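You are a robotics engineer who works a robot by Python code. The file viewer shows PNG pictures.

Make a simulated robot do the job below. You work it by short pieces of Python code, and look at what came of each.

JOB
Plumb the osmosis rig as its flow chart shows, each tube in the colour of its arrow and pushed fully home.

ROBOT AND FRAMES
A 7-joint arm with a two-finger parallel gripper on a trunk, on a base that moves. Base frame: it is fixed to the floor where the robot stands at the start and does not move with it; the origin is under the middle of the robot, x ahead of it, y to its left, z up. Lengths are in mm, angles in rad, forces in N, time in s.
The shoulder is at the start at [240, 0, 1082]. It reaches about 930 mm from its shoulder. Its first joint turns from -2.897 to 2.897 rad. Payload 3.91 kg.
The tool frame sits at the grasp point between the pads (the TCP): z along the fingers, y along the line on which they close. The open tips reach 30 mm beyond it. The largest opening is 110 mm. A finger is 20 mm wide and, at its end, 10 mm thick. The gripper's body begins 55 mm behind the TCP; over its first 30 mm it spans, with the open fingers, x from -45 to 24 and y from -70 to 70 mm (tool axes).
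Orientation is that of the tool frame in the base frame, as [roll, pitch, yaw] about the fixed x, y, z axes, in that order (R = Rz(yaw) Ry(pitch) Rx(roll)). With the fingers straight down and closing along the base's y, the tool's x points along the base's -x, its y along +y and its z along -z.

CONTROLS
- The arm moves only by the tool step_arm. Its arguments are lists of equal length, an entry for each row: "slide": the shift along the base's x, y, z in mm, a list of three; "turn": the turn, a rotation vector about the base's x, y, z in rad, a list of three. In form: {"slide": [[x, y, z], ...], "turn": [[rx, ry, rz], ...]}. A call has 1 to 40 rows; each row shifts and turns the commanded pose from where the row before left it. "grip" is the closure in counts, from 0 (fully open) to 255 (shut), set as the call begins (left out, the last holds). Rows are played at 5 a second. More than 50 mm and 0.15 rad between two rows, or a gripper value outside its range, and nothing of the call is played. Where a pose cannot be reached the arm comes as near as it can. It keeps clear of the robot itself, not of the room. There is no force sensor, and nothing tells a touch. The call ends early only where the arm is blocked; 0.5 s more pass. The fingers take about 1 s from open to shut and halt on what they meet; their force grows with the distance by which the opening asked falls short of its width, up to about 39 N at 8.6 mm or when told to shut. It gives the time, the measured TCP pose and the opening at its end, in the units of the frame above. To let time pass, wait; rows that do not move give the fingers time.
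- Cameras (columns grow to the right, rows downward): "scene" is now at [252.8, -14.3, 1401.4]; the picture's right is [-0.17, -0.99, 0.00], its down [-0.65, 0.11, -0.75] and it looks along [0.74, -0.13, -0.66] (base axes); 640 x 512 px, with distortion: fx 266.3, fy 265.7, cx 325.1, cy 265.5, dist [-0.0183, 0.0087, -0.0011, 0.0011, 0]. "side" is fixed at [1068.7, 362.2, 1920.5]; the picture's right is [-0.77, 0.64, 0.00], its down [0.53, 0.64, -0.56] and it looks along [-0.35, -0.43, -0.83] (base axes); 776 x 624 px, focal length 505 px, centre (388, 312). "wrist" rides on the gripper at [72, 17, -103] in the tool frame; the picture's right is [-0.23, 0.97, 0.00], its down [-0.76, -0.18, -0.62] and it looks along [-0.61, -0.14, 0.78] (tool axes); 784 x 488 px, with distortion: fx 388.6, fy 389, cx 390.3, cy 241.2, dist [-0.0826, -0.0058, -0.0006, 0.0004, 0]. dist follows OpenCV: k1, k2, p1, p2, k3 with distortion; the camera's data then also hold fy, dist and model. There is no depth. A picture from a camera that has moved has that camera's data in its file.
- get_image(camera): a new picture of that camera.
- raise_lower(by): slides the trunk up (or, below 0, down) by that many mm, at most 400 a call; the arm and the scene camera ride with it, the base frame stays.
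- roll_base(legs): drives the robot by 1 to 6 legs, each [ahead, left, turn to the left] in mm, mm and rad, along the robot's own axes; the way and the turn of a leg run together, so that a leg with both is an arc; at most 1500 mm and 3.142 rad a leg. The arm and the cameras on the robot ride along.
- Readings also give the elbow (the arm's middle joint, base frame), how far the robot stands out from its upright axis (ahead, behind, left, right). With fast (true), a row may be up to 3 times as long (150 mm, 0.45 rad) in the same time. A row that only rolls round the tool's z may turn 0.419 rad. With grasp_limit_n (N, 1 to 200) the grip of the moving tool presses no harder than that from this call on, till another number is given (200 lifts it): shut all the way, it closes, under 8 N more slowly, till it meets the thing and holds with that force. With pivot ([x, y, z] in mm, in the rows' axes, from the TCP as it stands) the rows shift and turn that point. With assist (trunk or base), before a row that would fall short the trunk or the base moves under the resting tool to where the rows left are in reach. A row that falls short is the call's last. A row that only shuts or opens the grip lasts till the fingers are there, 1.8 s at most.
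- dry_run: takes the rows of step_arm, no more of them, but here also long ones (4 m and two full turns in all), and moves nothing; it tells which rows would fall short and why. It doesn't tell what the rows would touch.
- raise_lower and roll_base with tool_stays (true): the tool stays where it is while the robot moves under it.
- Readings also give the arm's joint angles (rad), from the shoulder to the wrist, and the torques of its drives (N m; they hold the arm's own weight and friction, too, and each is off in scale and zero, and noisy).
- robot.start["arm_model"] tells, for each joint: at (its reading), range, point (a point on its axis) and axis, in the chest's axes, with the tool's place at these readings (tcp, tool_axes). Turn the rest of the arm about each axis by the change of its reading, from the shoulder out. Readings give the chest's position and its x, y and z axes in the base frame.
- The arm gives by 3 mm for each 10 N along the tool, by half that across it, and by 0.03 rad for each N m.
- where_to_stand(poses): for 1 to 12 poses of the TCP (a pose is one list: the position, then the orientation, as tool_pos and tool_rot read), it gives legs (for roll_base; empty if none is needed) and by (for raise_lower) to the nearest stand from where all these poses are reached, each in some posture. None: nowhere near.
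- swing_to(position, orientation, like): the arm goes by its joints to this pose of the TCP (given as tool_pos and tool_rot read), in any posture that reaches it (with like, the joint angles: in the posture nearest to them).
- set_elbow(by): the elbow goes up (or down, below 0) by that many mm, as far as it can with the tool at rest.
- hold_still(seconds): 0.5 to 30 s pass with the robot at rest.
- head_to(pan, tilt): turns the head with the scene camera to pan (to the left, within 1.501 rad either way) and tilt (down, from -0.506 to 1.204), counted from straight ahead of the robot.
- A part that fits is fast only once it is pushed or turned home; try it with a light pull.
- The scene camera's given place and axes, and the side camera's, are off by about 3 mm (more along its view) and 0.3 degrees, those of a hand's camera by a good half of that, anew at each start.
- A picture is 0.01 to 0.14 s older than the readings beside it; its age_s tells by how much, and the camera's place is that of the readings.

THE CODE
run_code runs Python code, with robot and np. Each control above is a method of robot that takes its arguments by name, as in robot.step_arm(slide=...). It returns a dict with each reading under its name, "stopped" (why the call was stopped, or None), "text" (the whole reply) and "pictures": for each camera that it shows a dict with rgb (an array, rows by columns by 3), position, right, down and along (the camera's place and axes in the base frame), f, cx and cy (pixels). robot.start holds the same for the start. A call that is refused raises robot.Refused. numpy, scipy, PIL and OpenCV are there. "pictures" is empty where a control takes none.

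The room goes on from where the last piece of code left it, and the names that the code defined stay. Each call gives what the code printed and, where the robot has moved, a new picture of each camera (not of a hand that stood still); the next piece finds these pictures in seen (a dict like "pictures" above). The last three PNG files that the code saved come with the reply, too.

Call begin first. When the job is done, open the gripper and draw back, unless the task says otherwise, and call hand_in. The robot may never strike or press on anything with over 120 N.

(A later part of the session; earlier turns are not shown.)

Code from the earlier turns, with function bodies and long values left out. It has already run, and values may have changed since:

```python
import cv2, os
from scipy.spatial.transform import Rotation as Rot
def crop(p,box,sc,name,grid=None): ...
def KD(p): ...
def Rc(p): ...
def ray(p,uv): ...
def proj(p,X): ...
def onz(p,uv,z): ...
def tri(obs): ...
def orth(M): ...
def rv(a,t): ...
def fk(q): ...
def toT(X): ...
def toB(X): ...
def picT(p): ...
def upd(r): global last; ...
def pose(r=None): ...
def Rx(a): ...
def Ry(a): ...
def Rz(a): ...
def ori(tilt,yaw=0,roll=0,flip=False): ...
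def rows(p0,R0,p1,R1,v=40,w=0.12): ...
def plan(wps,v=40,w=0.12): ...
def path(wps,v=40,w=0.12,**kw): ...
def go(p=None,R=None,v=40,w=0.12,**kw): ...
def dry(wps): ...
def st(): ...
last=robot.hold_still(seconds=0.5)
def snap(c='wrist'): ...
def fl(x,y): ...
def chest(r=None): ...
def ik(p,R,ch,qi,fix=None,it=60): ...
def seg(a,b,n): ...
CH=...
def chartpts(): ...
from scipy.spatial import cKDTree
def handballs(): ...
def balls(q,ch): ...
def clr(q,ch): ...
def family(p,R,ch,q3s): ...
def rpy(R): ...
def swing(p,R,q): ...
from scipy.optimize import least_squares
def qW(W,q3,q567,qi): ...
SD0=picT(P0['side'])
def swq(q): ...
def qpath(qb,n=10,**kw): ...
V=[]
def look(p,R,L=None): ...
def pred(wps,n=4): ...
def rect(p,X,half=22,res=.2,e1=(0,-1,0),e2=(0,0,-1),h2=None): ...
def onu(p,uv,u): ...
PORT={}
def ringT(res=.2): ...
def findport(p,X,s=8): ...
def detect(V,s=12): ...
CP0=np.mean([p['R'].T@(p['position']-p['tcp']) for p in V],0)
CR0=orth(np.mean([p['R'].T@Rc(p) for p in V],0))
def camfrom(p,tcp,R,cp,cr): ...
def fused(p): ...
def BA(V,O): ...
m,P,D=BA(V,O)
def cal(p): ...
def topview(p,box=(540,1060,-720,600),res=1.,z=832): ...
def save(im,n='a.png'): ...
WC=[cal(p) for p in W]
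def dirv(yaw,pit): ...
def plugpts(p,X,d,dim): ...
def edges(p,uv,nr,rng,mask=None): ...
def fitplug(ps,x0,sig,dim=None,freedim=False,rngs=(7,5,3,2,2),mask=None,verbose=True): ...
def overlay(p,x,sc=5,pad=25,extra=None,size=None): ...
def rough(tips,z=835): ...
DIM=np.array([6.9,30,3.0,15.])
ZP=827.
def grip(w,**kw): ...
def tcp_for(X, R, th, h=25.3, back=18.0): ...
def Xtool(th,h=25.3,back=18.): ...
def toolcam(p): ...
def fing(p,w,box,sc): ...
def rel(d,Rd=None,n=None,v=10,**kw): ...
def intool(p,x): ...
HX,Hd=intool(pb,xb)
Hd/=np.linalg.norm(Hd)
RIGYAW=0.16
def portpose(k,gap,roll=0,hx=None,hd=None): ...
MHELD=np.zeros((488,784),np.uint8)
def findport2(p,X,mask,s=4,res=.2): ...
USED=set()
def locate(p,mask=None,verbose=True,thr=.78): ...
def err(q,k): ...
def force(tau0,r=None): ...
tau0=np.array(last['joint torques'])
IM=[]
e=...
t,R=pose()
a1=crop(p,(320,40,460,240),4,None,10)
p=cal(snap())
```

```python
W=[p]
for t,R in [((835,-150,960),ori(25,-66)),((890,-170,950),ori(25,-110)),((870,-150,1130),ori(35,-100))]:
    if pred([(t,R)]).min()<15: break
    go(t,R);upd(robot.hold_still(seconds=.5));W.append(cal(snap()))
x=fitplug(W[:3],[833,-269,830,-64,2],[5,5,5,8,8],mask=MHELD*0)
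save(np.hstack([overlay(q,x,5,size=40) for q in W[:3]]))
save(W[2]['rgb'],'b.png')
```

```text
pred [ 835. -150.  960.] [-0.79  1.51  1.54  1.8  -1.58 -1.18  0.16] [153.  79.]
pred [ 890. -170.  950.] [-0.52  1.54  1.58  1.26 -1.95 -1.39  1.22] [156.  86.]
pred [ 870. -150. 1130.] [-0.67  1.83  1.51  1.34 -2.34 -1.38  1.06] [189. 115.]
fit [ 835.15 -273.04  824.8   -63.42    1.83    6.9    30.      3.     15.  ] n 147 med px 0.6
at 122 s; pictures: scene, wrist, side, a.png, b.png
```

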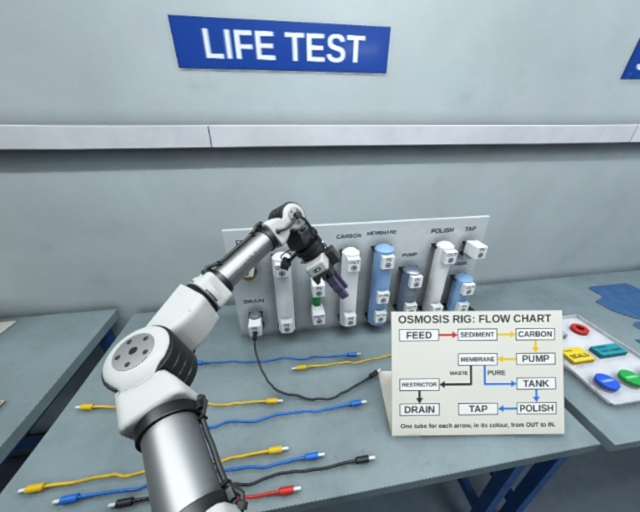

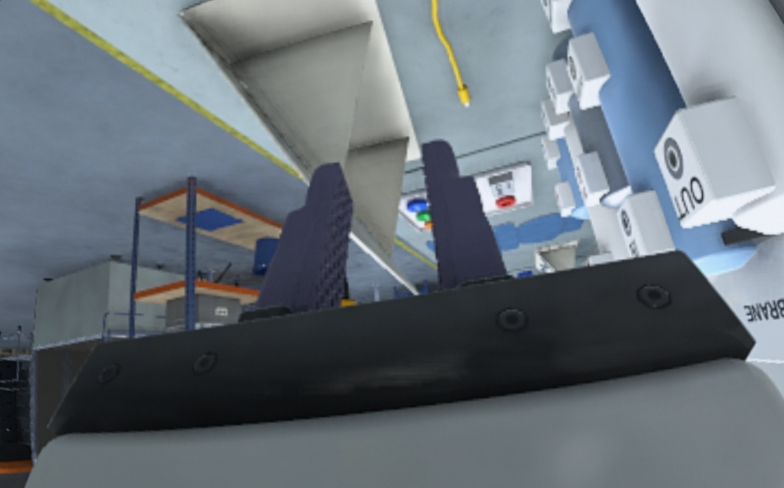

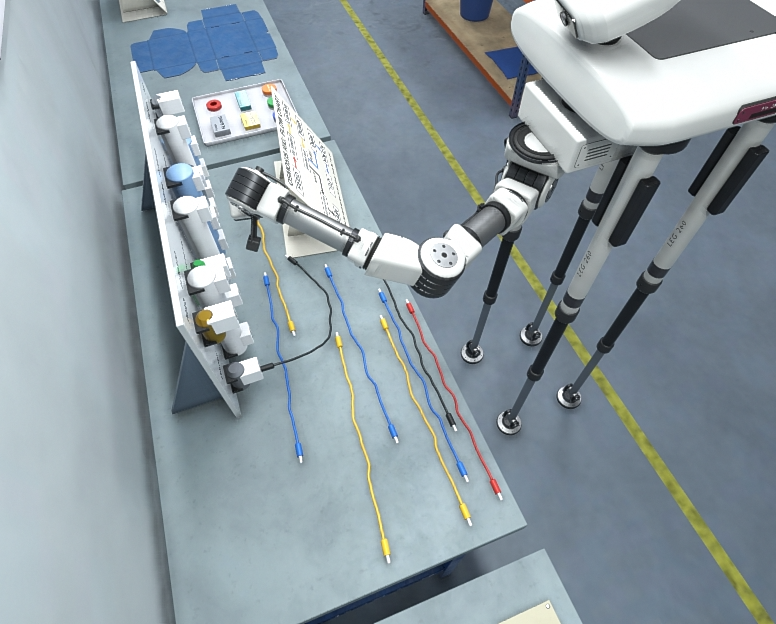

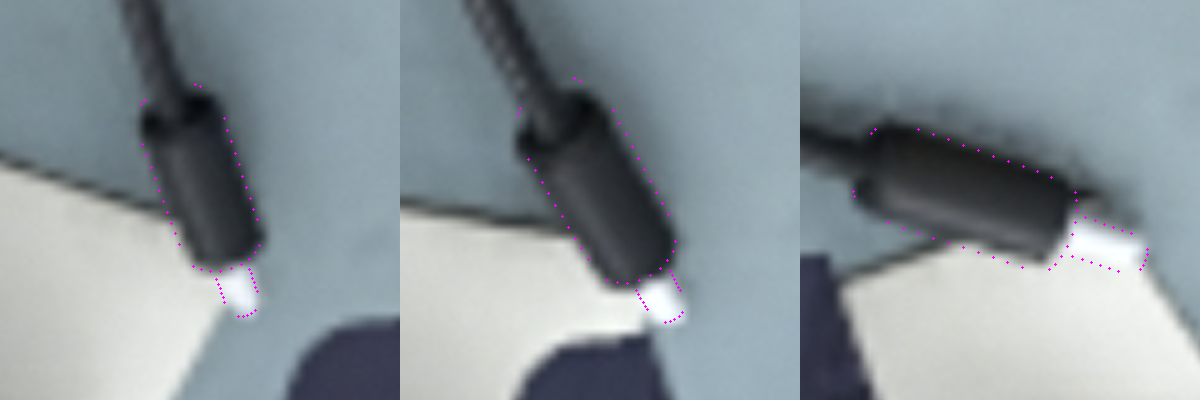

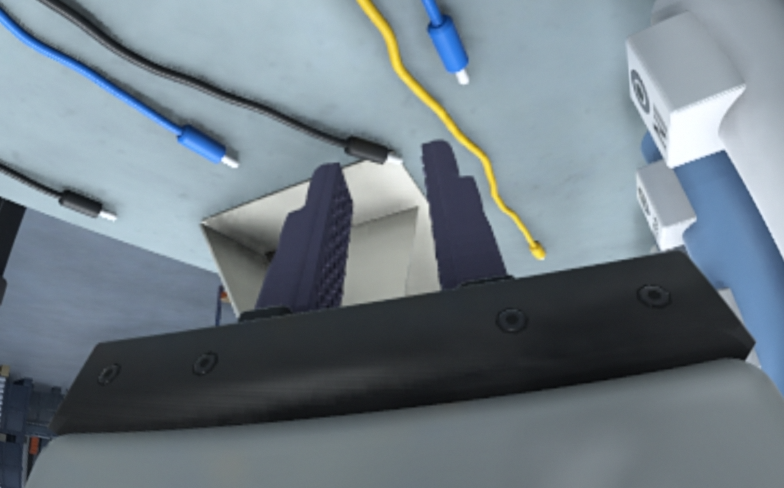

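```python
grip(110)
V2=[]
for t,R in [((850,-60,1120),ori(30,-45)),((850,-100,1140),ori(30,45)),((860,-80,1120),ori(35,0,-40)),((860,-60,1120),ori(35,0,35)),((860,-50,1140),ori(60,0,0)),((880,-80,1030),ori(25,-35)),((880,-120,1030),ori(25,35)),((900,-100,1010),ori(25,0,-30))]:
    if pred([(t,R)]).min()<20: continue
    go(t,R);upd(robot.hold_still(seconds=.5));V2.append(snap())
VA=V+V2
O=[o for o in detect(VA,6) if not(o[0]>=len(V) and o[1]=='draI')];print(len(O),[sum(o[0]==i for o in O) for i in range(len(VA))])
m2,P2,D2=BA(VA,O)
print((P2-P).round(1).T);print(D2.round(1))
```

```text
pred [ 850.  -60. 1120.] [-0.97  1.67  1.28  1.81 -1.69 -1.31 -0.1 ] [279. 166.]
pred [ 850. -100. 1140.] [-0.58  1.86  1.4   1.69 -1.37 -1.87 -1.84] [190. 121.]
pred [ 860.  -80. 1120.] [-1.12  1.78  1.45  1.98 -1.65 -0.72 -1.18] [212. 145.]
pred [ 860.  -60. 1120.] [-0.66  1.67  1.37  1.9  -0.9  -1.96 -0.83] [152. 118.]
pred [ 860.  -50. 1140.] [-1.07  2.08  1.56  2.18 -0.88 -0.99 -1.57] [177. 129.]
pred [ 880.  -80. 1030.] [-0.84  1.53  1.37  1.76 -1.44 -1.36 -0.3 ] [216. 137.]
pred [ 880. -120. 1030.] [-0.55  1.65  1.49  1.67 -1.23 -1.71 -1.69] [104.  76.]
pred [ 900. -100. 1010.] [-0.9   1.7   1.63  1.75 -1.66 -0.82 -0.98] [129. 104.]
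120 [5, 6, 4, 5, 6, 4, 6, 5, 5, 7, 11, 8, 4, 2, 2, 5, 3, 4, 5, 6, 6, 3, 3, 5]
rms px 0.0611545563341509 mount [-2.429  0.652  1.229 -2.092 -1.788 -1.779] +- [0.486 0.463 0.485 0.754 1.002 0.697] Dstd [0.378 0.336 0.43  0.365 0.392 0.42 ]
[[ 0.9  0.8  0.9  0.7  0.7  0.7  0.9  0.9  0.8  0.6  0.7  0.7  0.7  0.7  0.7  0.6  0.8  0.8]
 [ 0.5  0.7  0.6  0.7  0.7  0.8  0.8  0.7  0.8  0.8  0.9  0.8  0.8  0.9  0.8  0.8  1.   0.9]
 [-0.7 -0.7 -0.8 -0.6 -0.5 -0.5 -0.8 -0.8 -0.7 -0.5 -0.4 -0.5 -0.4 -0.5 -0.3 -0.3 -0.5 -0.5]]
[[-0.4  0.6  0.   0.2  1.  -0.6]
 [-0.9 -0.1 -0.8 -0.2  1.2 -1. ]
 [ 0.2 -0.2  0.5  0.  -0.2 -0.3]
 [ 0.4  0.3  0.3 -0.2 -0.4  0.4]
 [-0.2 -0.2 -0.5  0.3  0.3 -0.2]
 [ 0.2 -0.1  0.2 -0.5 -0.3  0.3]
 [ 0.1  0.3  0.2  0.5 -0.1 -0.2]
 [-0.1 -0.3 -0.1 -0.5  0.1  0.2]
 [-0.3  0.2 -0.3  0.6 -0.   0.3]
 [ 0.4  0.7 -0.2  0.2 -0.3 -0.2]
 [ 0.2 -0.5  0.2  0.7 -0.2 -0.5]
 [-0.3  0.2  0.7  0.  -0.3 -0.1]
 [ 0.2 -0.2 -0.3  0.2 -0.  -0. ]
 [ 0.1  0.3 -0.5  0.3  0.1  0.4]
 [ 0.4 -0.2  0.5 -0.2 -0.3  0.2]
 [ 0.6 -0.1 -0.3  0.2 -0.1  0.4]
 [-0.1 -0.6  0.4 -0.8 -0.4 -0.5]
 [-0.3  0.5 -0.7 -0.2 -0.   0.4]
 [-0.5 -0.3  0.7 -0.2  0.3  0.1]
 [-0.1 -0.3  0.5  0.2  0.1 -0.3]
 [ 0.1  0.  -0.2 -0.2  0.3  0.4]
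 [ 0.3  0.4 -0.6 -0.1  0.   1. ]
 [ 0.3 -0.3 -0.1 -0.1 -0.1 -0.1]
 [-0.7 -0.   0.3 -0.5 -0.2 -0.2]]
at 145 s; pictures: scene, wrist, side
```

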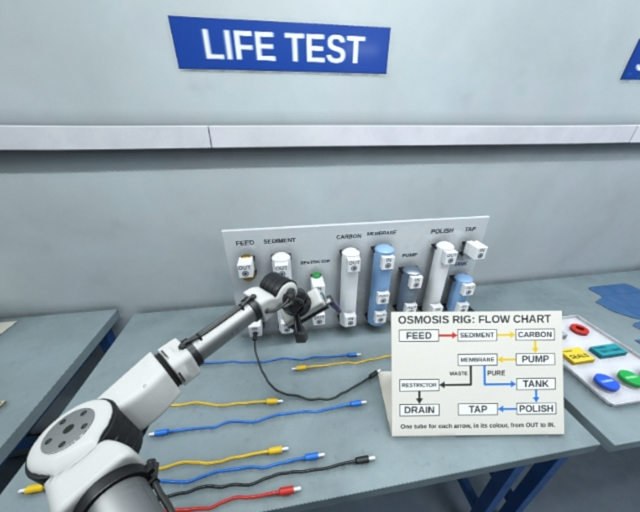

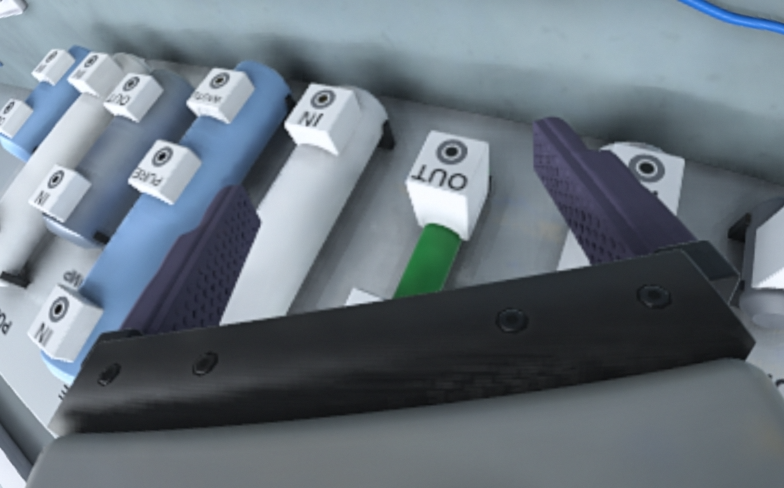

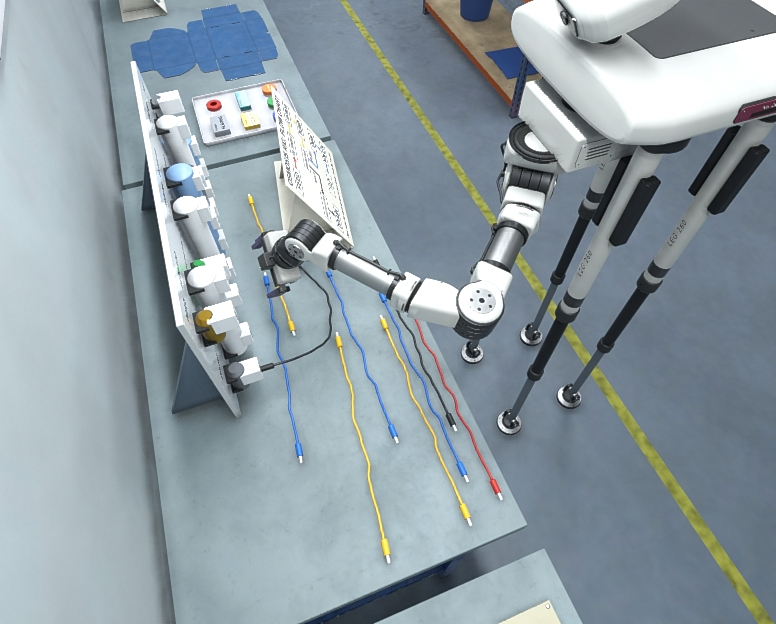

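```python
def fitplug2(ps,x0,sig,masks=None,rngs=(7,5,3,2,2),vs=.55,verbose=True):
    x0=np.r_[x0,np.zeros(3*len(ps))];x=x0.copy();sg=np.r_[sig,[vs]*(3*len(ps))]
    def pts(i,x): return plugpts(ps[i],x[:3]+x[5+3*i:8+3*i],dirv(*x[3:5]),DIM)
    for rng in rngs:
        E=[]
        for i,p in enumerate(ps):
            uv,nr,T=pts(i,x);e,ok=edges(p,uv,nr,rng,None if masks is None else masks[i]);E.append((e,nr,ok,np.where(T==4,2.,1.)))
        def f(x): return np.r_[np.concatenate([(((pts(i,x)[0]-e)*nr).sum(1)/w)[ok]/1.0 for i,(e,nr,ok,w) in enumerate(E)]),(x-x0)/sg]
        s=least_squares(f,x,loss='soft_l1',x_scale=np.minimum(sg,1),max_nfev=15);x=s.x
    if verbose: print('fit',x[:5].round(2),'+-',np.sqrt(np.diag(np.linalg.inv(s.jac.T@s.jac)))[:5].round(1),'med px',(np.median(np.abs(s.fun[:-len(x)]))).round(2))
    return x[:5],[np.r_[x[:3]+x[5+3*i:8+3*i],x[3:5]] for i in range(len(ps))]
S0=SD0
print('sup1 base rear',tri([(W[0],(264,201)),(W[3],(373,21)),(W[2],(417,206))]))
print('sup2 base rear',tri([(W[0],(211,311)),(W[3],(409,138))]))
print('FL',tri([(W[0],(54,70)),(W[3],(181,13)),(W[2],(202,222))]))
print('sup2 top',tri([(W[3],(392,256))]+[(W[3],(392,257))]) if 0 else '')
print('TR',proj(W[3],CH['TR']),'TL',proj(W[3],CH['TL']))
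grip(26)
path([((860,-150,980),ori(25,-30))])
t=tcp_for([832,-268,829],ori(25,-64),25)+[0,0,25];print(pred([(t+[0,30,30],ori(25,-64)),(t,None),(t-[0,0,25],None)]))
```

```text
sup1 base rear (array([ 818.02 , -359.642,  819.547]), [array([ 0.9, -1.8]), array([-0.8,  1. ]), array([1.1, 1. ])])
sup2 base rear (array([ 783.403, -562.656,  858.359]), [array([ 6.2, -4.2]), array([-3.3,  5.3])])
FL (array([ 650.474, -249.844,  819.325]), [array([ 1.1, -0.7]), array([-0.7,  0.6]), array([0.5, 0.2])])
sup2 top 
TR [413.859 305.496] TL [340.486 246.52 ]
pred [ 820. -214.  909.] [-0.68  1.39  1.59  1.81 -1.38 -1.16 -0.02] [81. 20.]
pred [ 820. -244.  879.] [-0.6   1.3   1.59  1.76 -1.29 -1.16 -0.04] [48. 11.]
pred [ 820. -244.  854.] [-0.61  1.23  1.59  1.74 -1.23 -1.17 -0.02] [48. 11.]
[47.518 10.973]
at 148 s; pictures: scene, wrist, side
```

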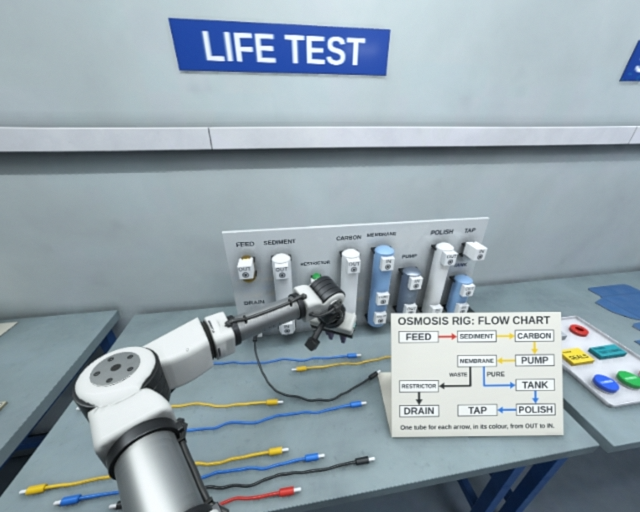

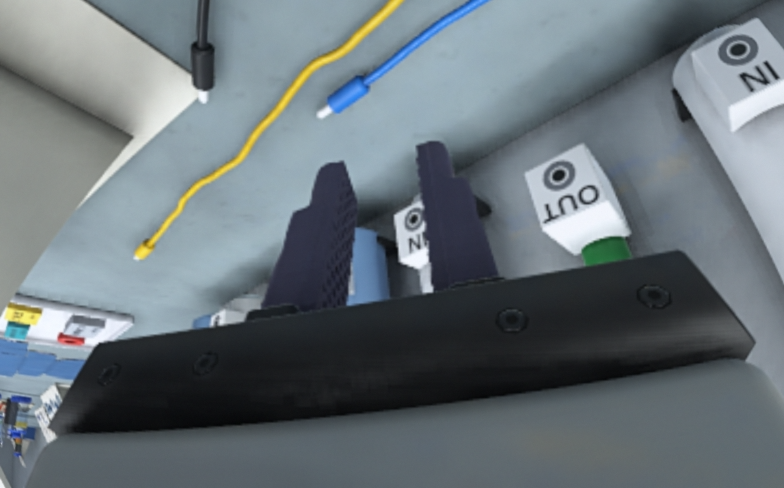

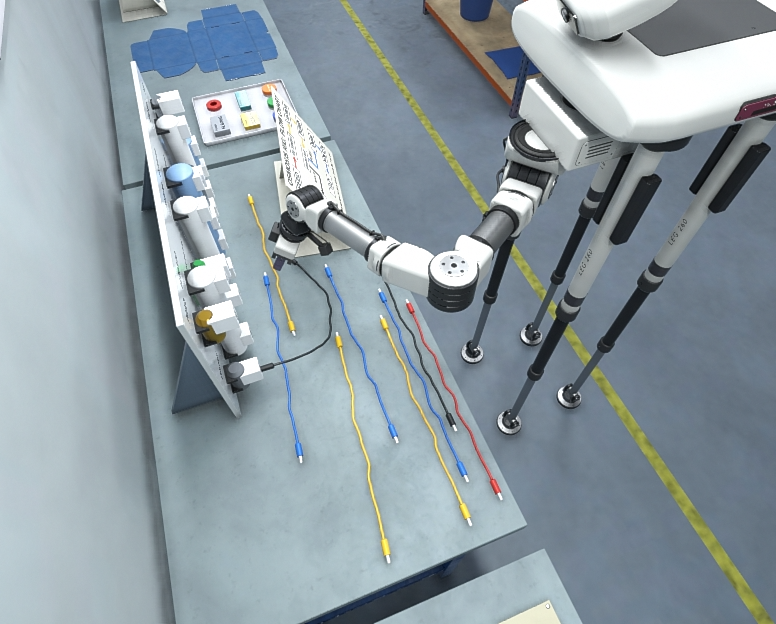

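```python
SC1=picT(seen['scene'])
CH['FL']=np.array([650.5,-248,822]);CH['FR']=np.array([590,-662,822.])
def chartpts():
    L=[]
    for s in np.linspace(0,1,43):
        T_=CH['TL']*(1-s)+CH['TR']*s;F=CH['FL']*(1-s)+CH['FR']*s;L.append(seg(T_,F,32))
    for s,B in((.2,np.array([818,-356,822.])),(.8,np.array([783,-603,822.]))):
        T_=CH['TL']*(1-s)+CH['TR']*s;F=CH['FL']*(1-s)+CH['FR']*s
        for k in np.linspace(0,1,16): L.append(seg(T_,F*(1-k)+B*k,30))
    return np.vstack(L)
CT=cKDTree(chartpts())
W.append(cal(snap()))
if pred([(t+[0,30,30],ori(25,-64)),(t,None),(t-[0,0,25],None)]).min()>10:
    path([(t+[0,30,30],ori(25,-64)),(t,None,12)]);upd(robot.hold_still(seconds=.5));W.append(cal(snap()))
    ps=[W[i] for i in(0,1,2,4,5)]
    x,xs=fitplug2(ps,[833,-270,828,-64,3],[4,4,3,8,8])
    save(np.hstack([overlay(q,y,3,size=50) for q,y in zip(ps[1:],xs[1:])]));st()
```

```text
pred [ 820. -214.  909.] [-0.68  1.39  1.59  1.81 -1.38 -1.16 -0.02] [81. 21.]
pred [ 820. -244.  879.] [-0.6   1.3   1.59  1.76 -1.29 -1.16 -0.04] [49. 16.]
pred [ 820. -244.  854.] [-0.61  1.23  1.59  1.74 -1.23 -1.17 -0.02] [48. 18.]
fit [ 835.67 -272.68  825.42  -63.37    0.35] +- [0.4 0.9 0.8 0.3 0.6] med px 0.25
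t 151.1 tcp [ 819.5 -245.3  879.5] z [ 0.183 -0.385 -0.905] y [ 0.897  0.442 -0.006] w 25.9 
 q [-0.592, 1.456, 1.698, 1.763, -1.4, -1.03, -0.089] elbow [ 616.  151. 1110.] chest [ 200.  -17. 1152.]
at 151 s; pictures: scene, wrist, side, a.png
```

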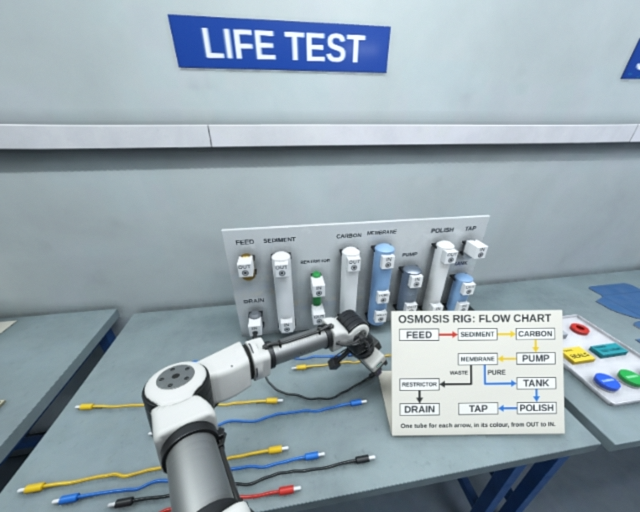

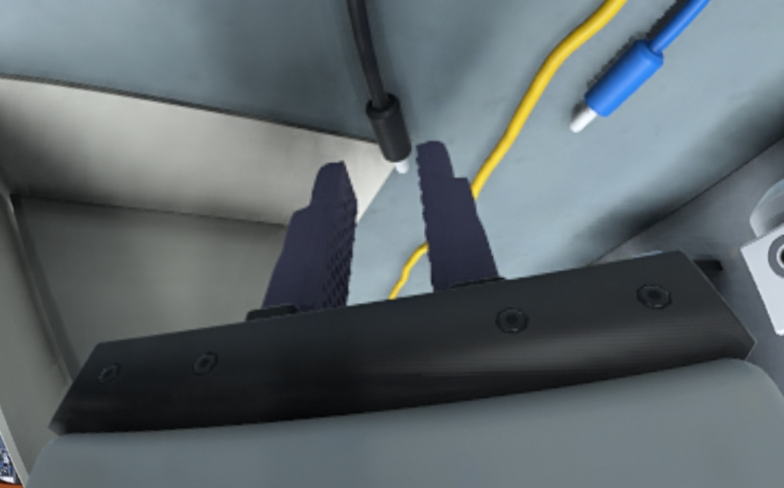

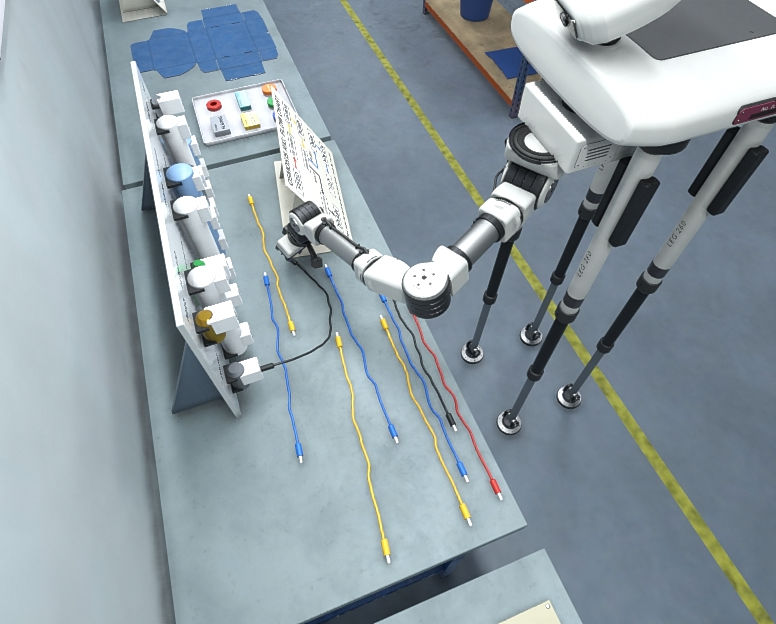

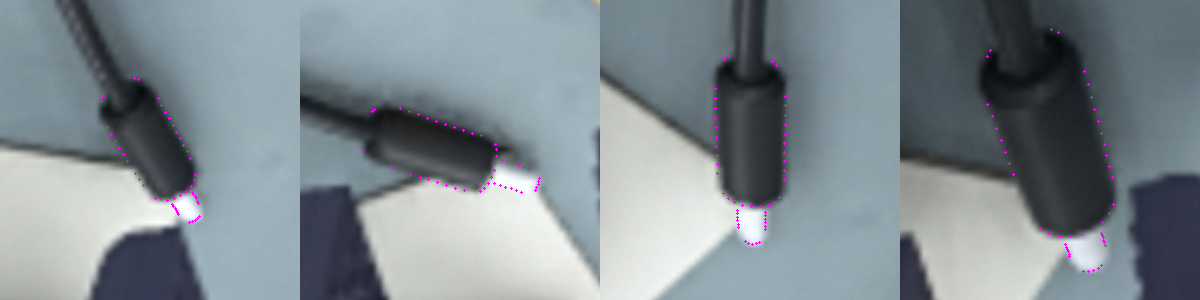

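```python
xb2,xs2=fitplug2(ps,[912.5,-229.5,826,-93,0],[4,4,3,8,8])
save(np.hstack([overlay(q,y,3,size=50) for q,y in zip(ps[1:],xs2[1:])]))
xa2,_=fitplug2(WC,[846.8,313,827,90.5,0],[4,4,3,8,8])
xa3,_=fitplug2([WC[i] for i in(0,1,2,4)],[744.9,319.3,827,90.5,0],[4,4,3,8,8])
CPn=CP0+m2[:3];CRn=Rot.from_rotvec(m2[3:]/1000).as_matrix()@CR0
re=lambda L:[dict(camfrom(p,p['t'],p['Rt'],CPn,CRn)) for p in L]
print('new mount')
fitplug2(re(ps),x,[4,4,3,8,8]);fitplug2(re(ps),xb2,[4,4,3,8,8]);fitplug2(re(WC),xa2,[4,4,3,8,8]);fitplug2(re([WC[i] for i in(0,1,2,4)]),xa3,[4,4,3,8,8]);
```

```text
fit [ 913.38 -229.36  825.75  -94.52    0.52] +- [0.4 0.6 0.7 0.3 0.5] med px 0.16
fit [847.21 313.42 826.22  90.44   0.65] +- [0.4 0.5 0.5 0.2 0.4] med px 0.22
fit [744.89 319.57 826.82  90.91   0.41] +- [0.3 0.5 0.5 0.2 0.4] med px 0.26
new mount
fit [ 836.52 -272.7   824.95  -63.37    0.36] +- [0.4 0.9 0.8 0.3 0.6] med px 0.26
fit [ 914.17 -229.28  825.43  -94.5     0.53] +- [0.5 0.6 0.7 0.3 0.5] med px 0.16
fit [846.69 313.77 826.    90.42   0.61] +- [0.4 0.5 0.5 0.2 0.4] med px 0.22
fit [744.47 319.83 826.6   90.97   0.4 ] +- [0.4 0.5 0.5 0.2 0.4] med px 0.27
at 151 s; pictures: a.png
```

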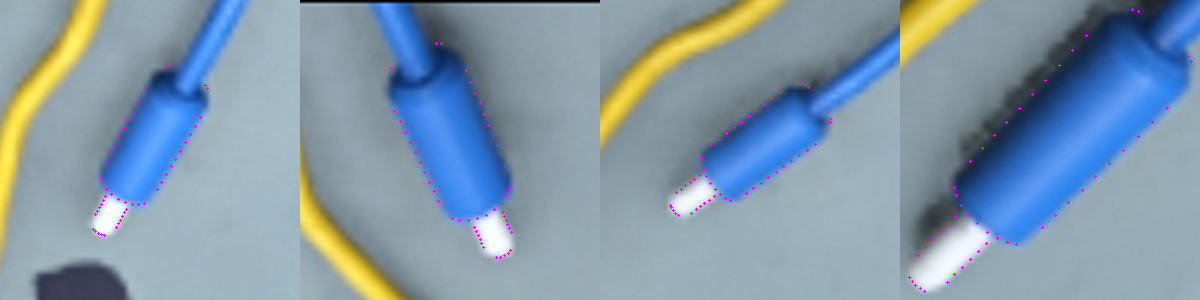

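```python
ZP=826.5
def fmask(w,p=None):
    q=toolcam(p or W[0]);M=np.zeros((488,784),np.uint8)
    cv2.fillPoly(M,[np.array([(0,488),(45,425),(95,339),(270,312),(468,280),(682,247),(757,340),(784,380),(784,488)])],1)
    for sg in(1,-1):
        for z0,z1,th in((12,30,10),(-50,13,15)):
            P=np.array([(x,sg*y,z) for x in(-10,10) for y in(w/2-.3,w/2+th) for z in(z0,z1)])
            cv2.fillConvexPoly(M,cv2.convexHull(np.round(proj(q,P)).astype(np.int32)),1)
    return M
def seeplug(x,z=None,pit=0,rngs=(7,5,3,2,2),sig=4,verbose=True):
    p=cal(snap());x0=np.r_[x[0],x[1],ZP if z is None else z,x[3],pit]
    x,_=fitplug2([p],x0,[sig,sig,.01,6,.01],masks=[fmask(last['gripper_width'])],rngs=rngs,vs=.001,verbose=verbose);return p,x
def grasp(x,th=25,z=None,pit=0,dz=0,lift=30,back=18.):
    global HX,Hd,PG
    p,x=seeplug(x,z,pit)
    for h,v in((4,8),(0,3)):
        R=ori(th+pit,x[3]);tg=tcp_for(x[:3],R,th,back=back)+[0,0,h+dz]
        rel(tg-p['t'],R@p['Rt'].T,v=v);p,x=seeplug(x,z,pit,rngs=(4,3,2,2))
    X,d=intool(p,x);print('in tool',X,d,'tcp',p['t'])
    HX=X.copy();HX[1]=0;Hd=d.copy();Hd[1]=0;Hd/=np.linalg.norm(Hd)
    grip(0);pc=cal(snap());print('width',last['gripper_width'])
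    rel((0,0,lift),v=10);pl=cal(snap());PG=pl
    save(np.hstack([held(q) for q in(p,pc,pl)]),'g.png')
def held(p,box=(345,125,425,240),sc=5):
    q=toolcam(p);im=crop(p,box,sc,None,10);uv,_,T=plugpts(q,HX,Hd,DIM)
    for a in uv: cv2.circle(im,tuple(np.round((a-box[:2]+.5)*sc-.5).astype(int)),1,(0,255,0),-1)
    return im
grip(21)
grasp(x,dz=.4,lift=25)
```

```text
fit [ 836.11 -271.68  826.5   -62.98   -0.  ] +- [0.1 0.2 0.  0.4 0. ] med px 0.21
fit [ 836.62 -273.17  826.5   -62.38   -0.  ] +- [0.1 0.2 0.  0.4 0. ] med px 0.36
fit [ 836.81 -274.24  826.5   -61.44    0.  ] +- [0.1 0.2 0.  0.4 0. ] med px 0.38
in tool [-13.721  -0.51   35.796] [-0.907  0.016  0.421] tcp [ 824.408 -249.661  853.182]
width 12.0
at 156 s; pictures: scene, wrist, side, g.png
```

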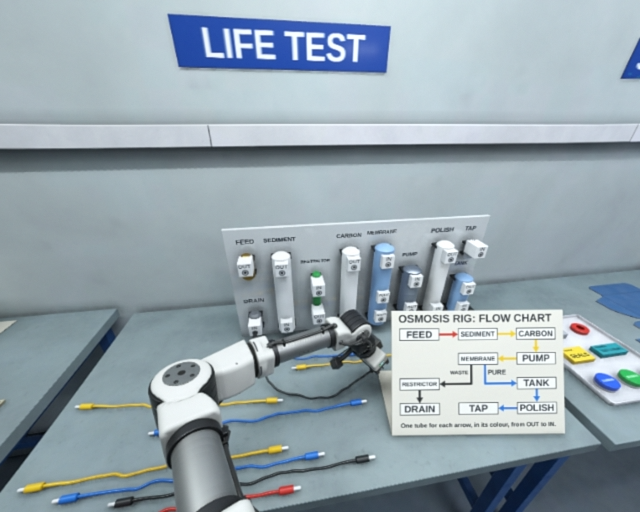

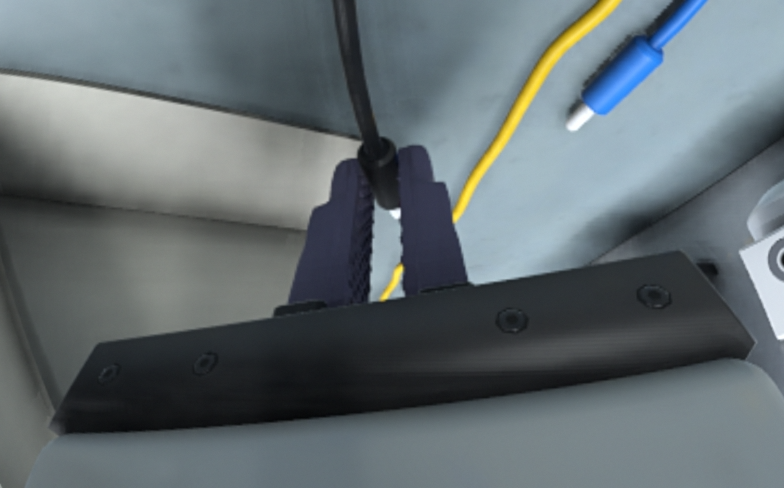

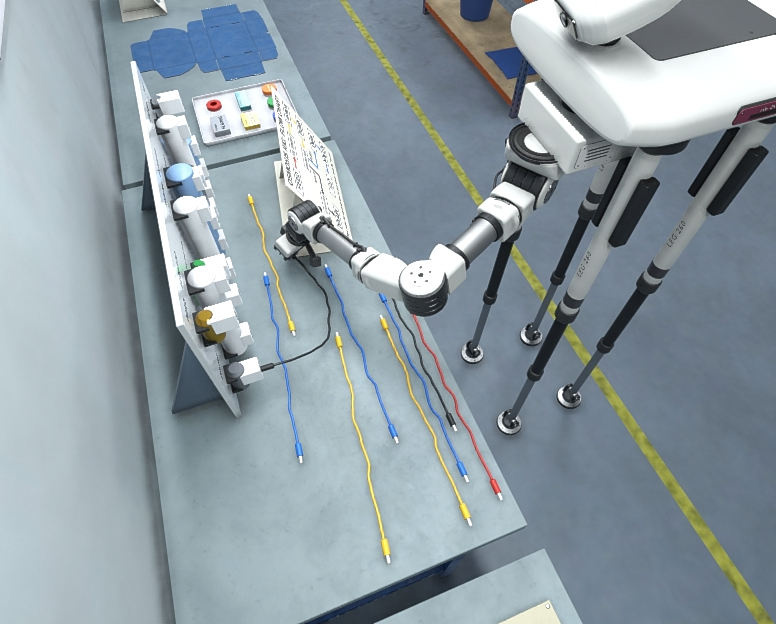

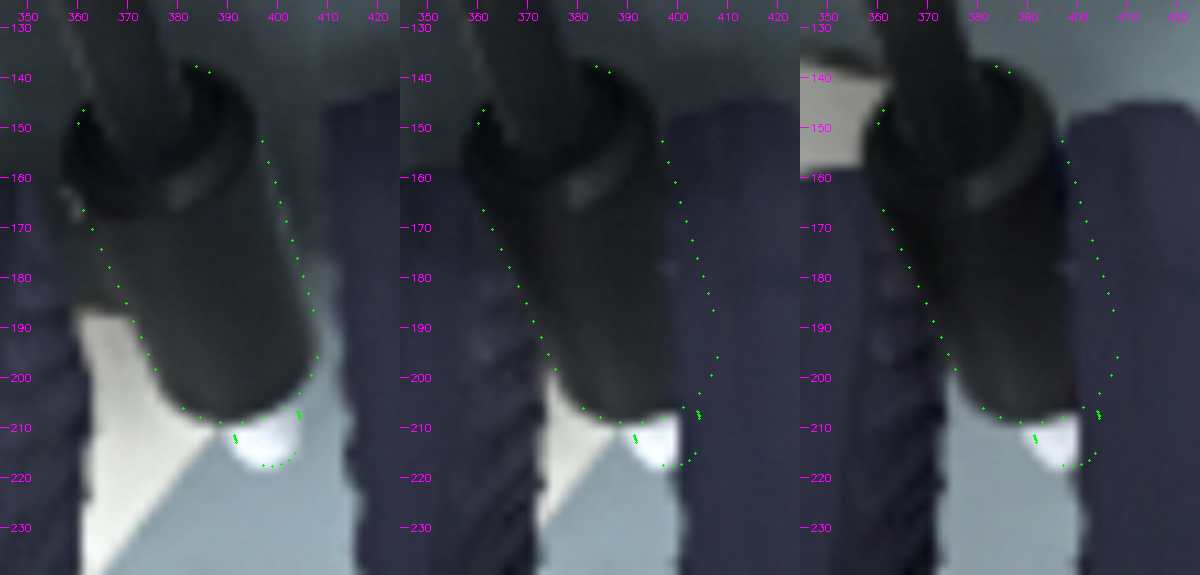

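```python
def align(k,roll=0,steps=(-12,-6,-6,-6,-6)):
    global Q,E_
    _,R=portpose(k,20,roll);q=locate(cal(snap()),verbose=False);e,a=err(q,k)
    for i,s in enumerate(steps):
        Rd=R@q['Rt'].T;tip=q['t']+q['Rt']@(HX+15*Hd)
        tnew=PORT[k]+dirv(RIGYAW,0)*s-R@(HX+15*Hd)
        rel(tnew-q['t'],Rd,v=8);q=locate(cal(snap()),verbose=(i==1));e,a=err(q,k);print('  e',e.round(2),a.round(2))
        if i>=1 and np.abs(e[1:]).max()<.7 and abs(e[0]-s)<1.5: break
    Q=q;E_=e;save(held(q,(345,125,435,270),6),'al.png')
path([((830,-215,910),ori(25,-55)),((860,-150,950),ori(25,-20)),portpose('resO',45)],v=25,w=.1);upd(robot.hold_still(seconds=.5));st()
align('resO')
```

```text
t 159.3 tcp [ 908.5 -116.5  947.4] z [ 0.421  0.007 -0.907] y [-0.003  1.     0.006] w 12.0 
 q [-0.649, 1.567, 1.635, 1.677, -1.171, -1.3, -1.101] elbow [ 608.  173. 1157.] chest [ 200.  -16. 1160.]
  e [-12.72  -1.12  -0.91] [ 0.16 -0.25]
 loc [('memP', np.float64(0.96), np.float64(1.0), [1.7, 0.6]), ('memW', np.float64(0.95), np.float64(1.0), [1.4, 0.8]), ('carI', np.float64(0.96), np.float64(1.0), [1.4, 0.7]), ('resO', np.float64(0.98), np.float64(0.3), [1.0, 0.9]), ('sedI', np.float64(0.96), np.float64(1.0), [0.8, 0.8])] corr [-0.4 -1.  -0.5 -0.  -0.2  0.1] res 0.8
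  e [-6.45  0.23  0.19] [ 0.19 -0.23]
at 161 s; pictures: scene, wrist, side, al.png
```

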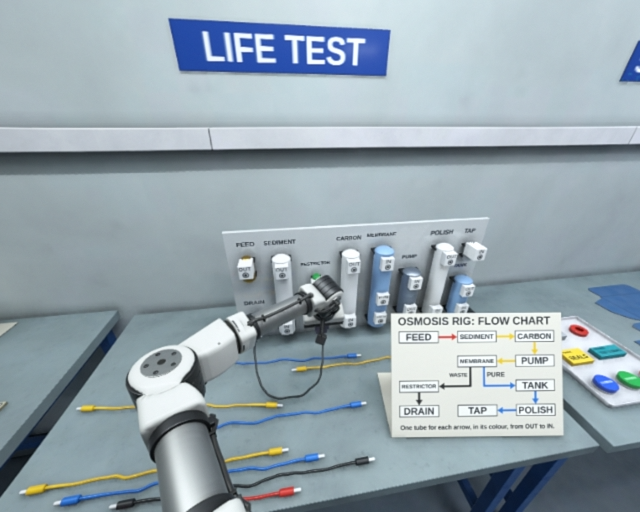

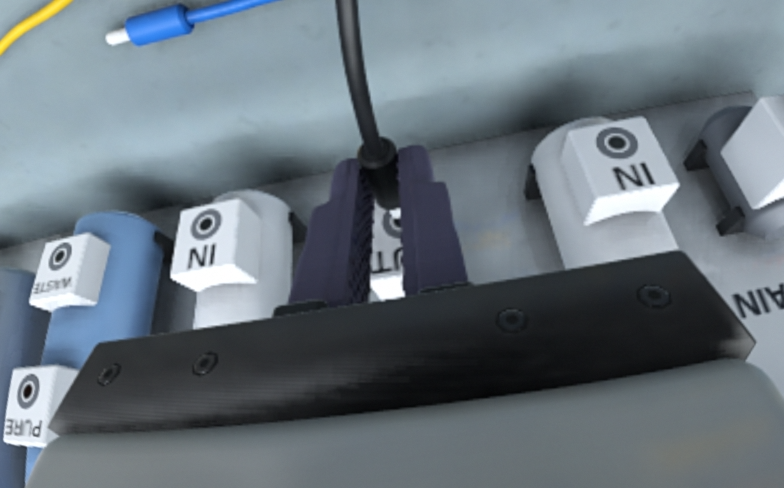

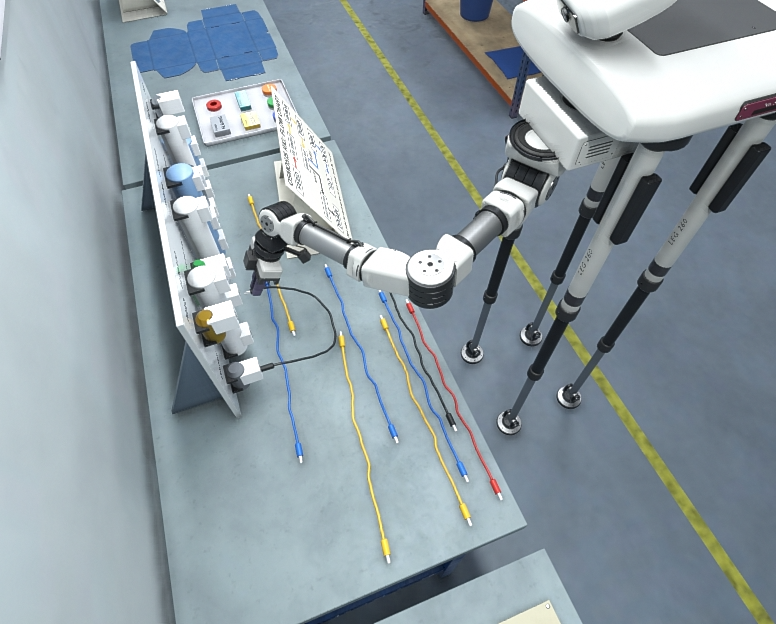

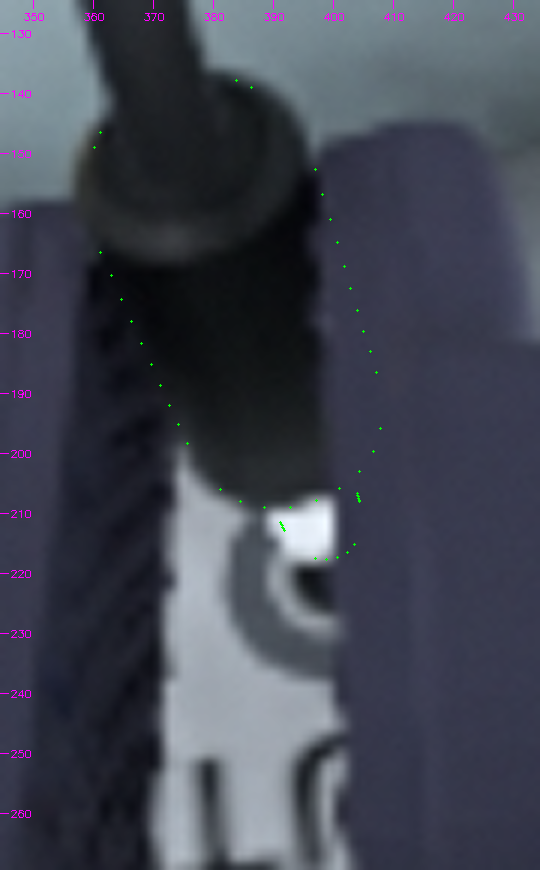

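```python
def push(k,off=(0,0),Fmax=24):
    global tau0,CADV,E_
    tau0=np.mean([upd(robot.hold_still(seconds=.5))['joint torques'] for _ in range(2)],0)
    q=locate(cal(snap()),verbose=False);e,a=err(q,k);IM=[];CADV=e[0]
    def step(d,v):
        global CADV,E_
        rel(Rz(RIGYAW)@np.array(d,float),v=v);CADV+=d[0];q=locate(cal(snap()),verbose=False);e,a=err(q,k);F=force(tau0);E_=e
        print(f'  cmd {CADV:.1f} e',e.round(1),a.round(1),'F',F.round(1),'w',last['gripper_width']);IM.append(held(q,(350,130,420,240),3));return e,F
    ok=False
    e,F=step(np.array([5,off[0],off[1]])-e,3)
    if F[0]>6 or e[0]<2.5: print('NOT ENTERED');step([-9,0,0],3)
    else:
        e,F=step([9,0,0],2.5)
        if e[0]<8: print('STUCK')
        else:
            e,F=step([7,0,0],2)
            for i in range(4):
                e0=e;e,F=step([3,0,0],1.5)
                if F[0]>Fmax and e[0]-e0[0]<.6: break
                if F[0]>38: break
            home=e[0];print('depth',home)
            e,F=step([home-CADV-2.5,0,0],3)
            if F[0]>-4: e,F=step([-1.5,0,0],1.5)
            ok=home>13 and abs(e[0]-home)<.9 and F[0]<-3
            step([home-CADV,0,0],2)
    save(np.hstack(IM),'p.png');print('OK' if ok else 'CHECK');return ok
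def release(k,w=28,up=40):
    grip(w);USED.add(k);t,R=pose();rel(-R[:,2]*up+[-3,0,0],v=10);p=cal(snap());save(crop(p,(310,60,470,230),4,None,10),'r.png')
if push('resO',(.4,0)): release('resO')
```

```text
cmd 5.0 e [ 4.7 -0.1 -0.5] [ 0.1 -0.4] F [ 2.7 -0.1  1.1] w 12.0
  cmd 14.0 e [12.8 -0.1 -2. ] [ 0.1 -0.7] F [6.3 0.6 2.8] w 12.0
  cmd 21.0 e [18.5 -0.2 -2. ] [ 0.1 -0.9] F [12.1 -0.8  1.8] w 12.0
  cmd 24.0 e [18.6 -0.1 -2.2] [ 0.2 -1.3] F [17.6 -1.4  3.1] w 12.0
  cmd 27.0 e [18.5 -0.2 -2.2] [ 0.2 -1.6] F [26.2 -3.9  0.8] w 12.0
depth 18.512864045407728
  cmd 16.0 e [18.6 -0.1 -2. ] [ 0.1 -0.2] F [-2.5  1.3  5. ] w 12.0
  cmd 14.5 e [18.5 -0.1 -1.9] [ 0.2 -0. ] F [-8.   3.1  4.9] w 12.0
  cmd 18.5 e [18.6 -0.1 -2. ] [ 0.2 -0.6] F [ 3.5 -0.5  3.7] w 12.0
OK
at 171 s; pictures: scene, wrist, side, p.png, r.png
```

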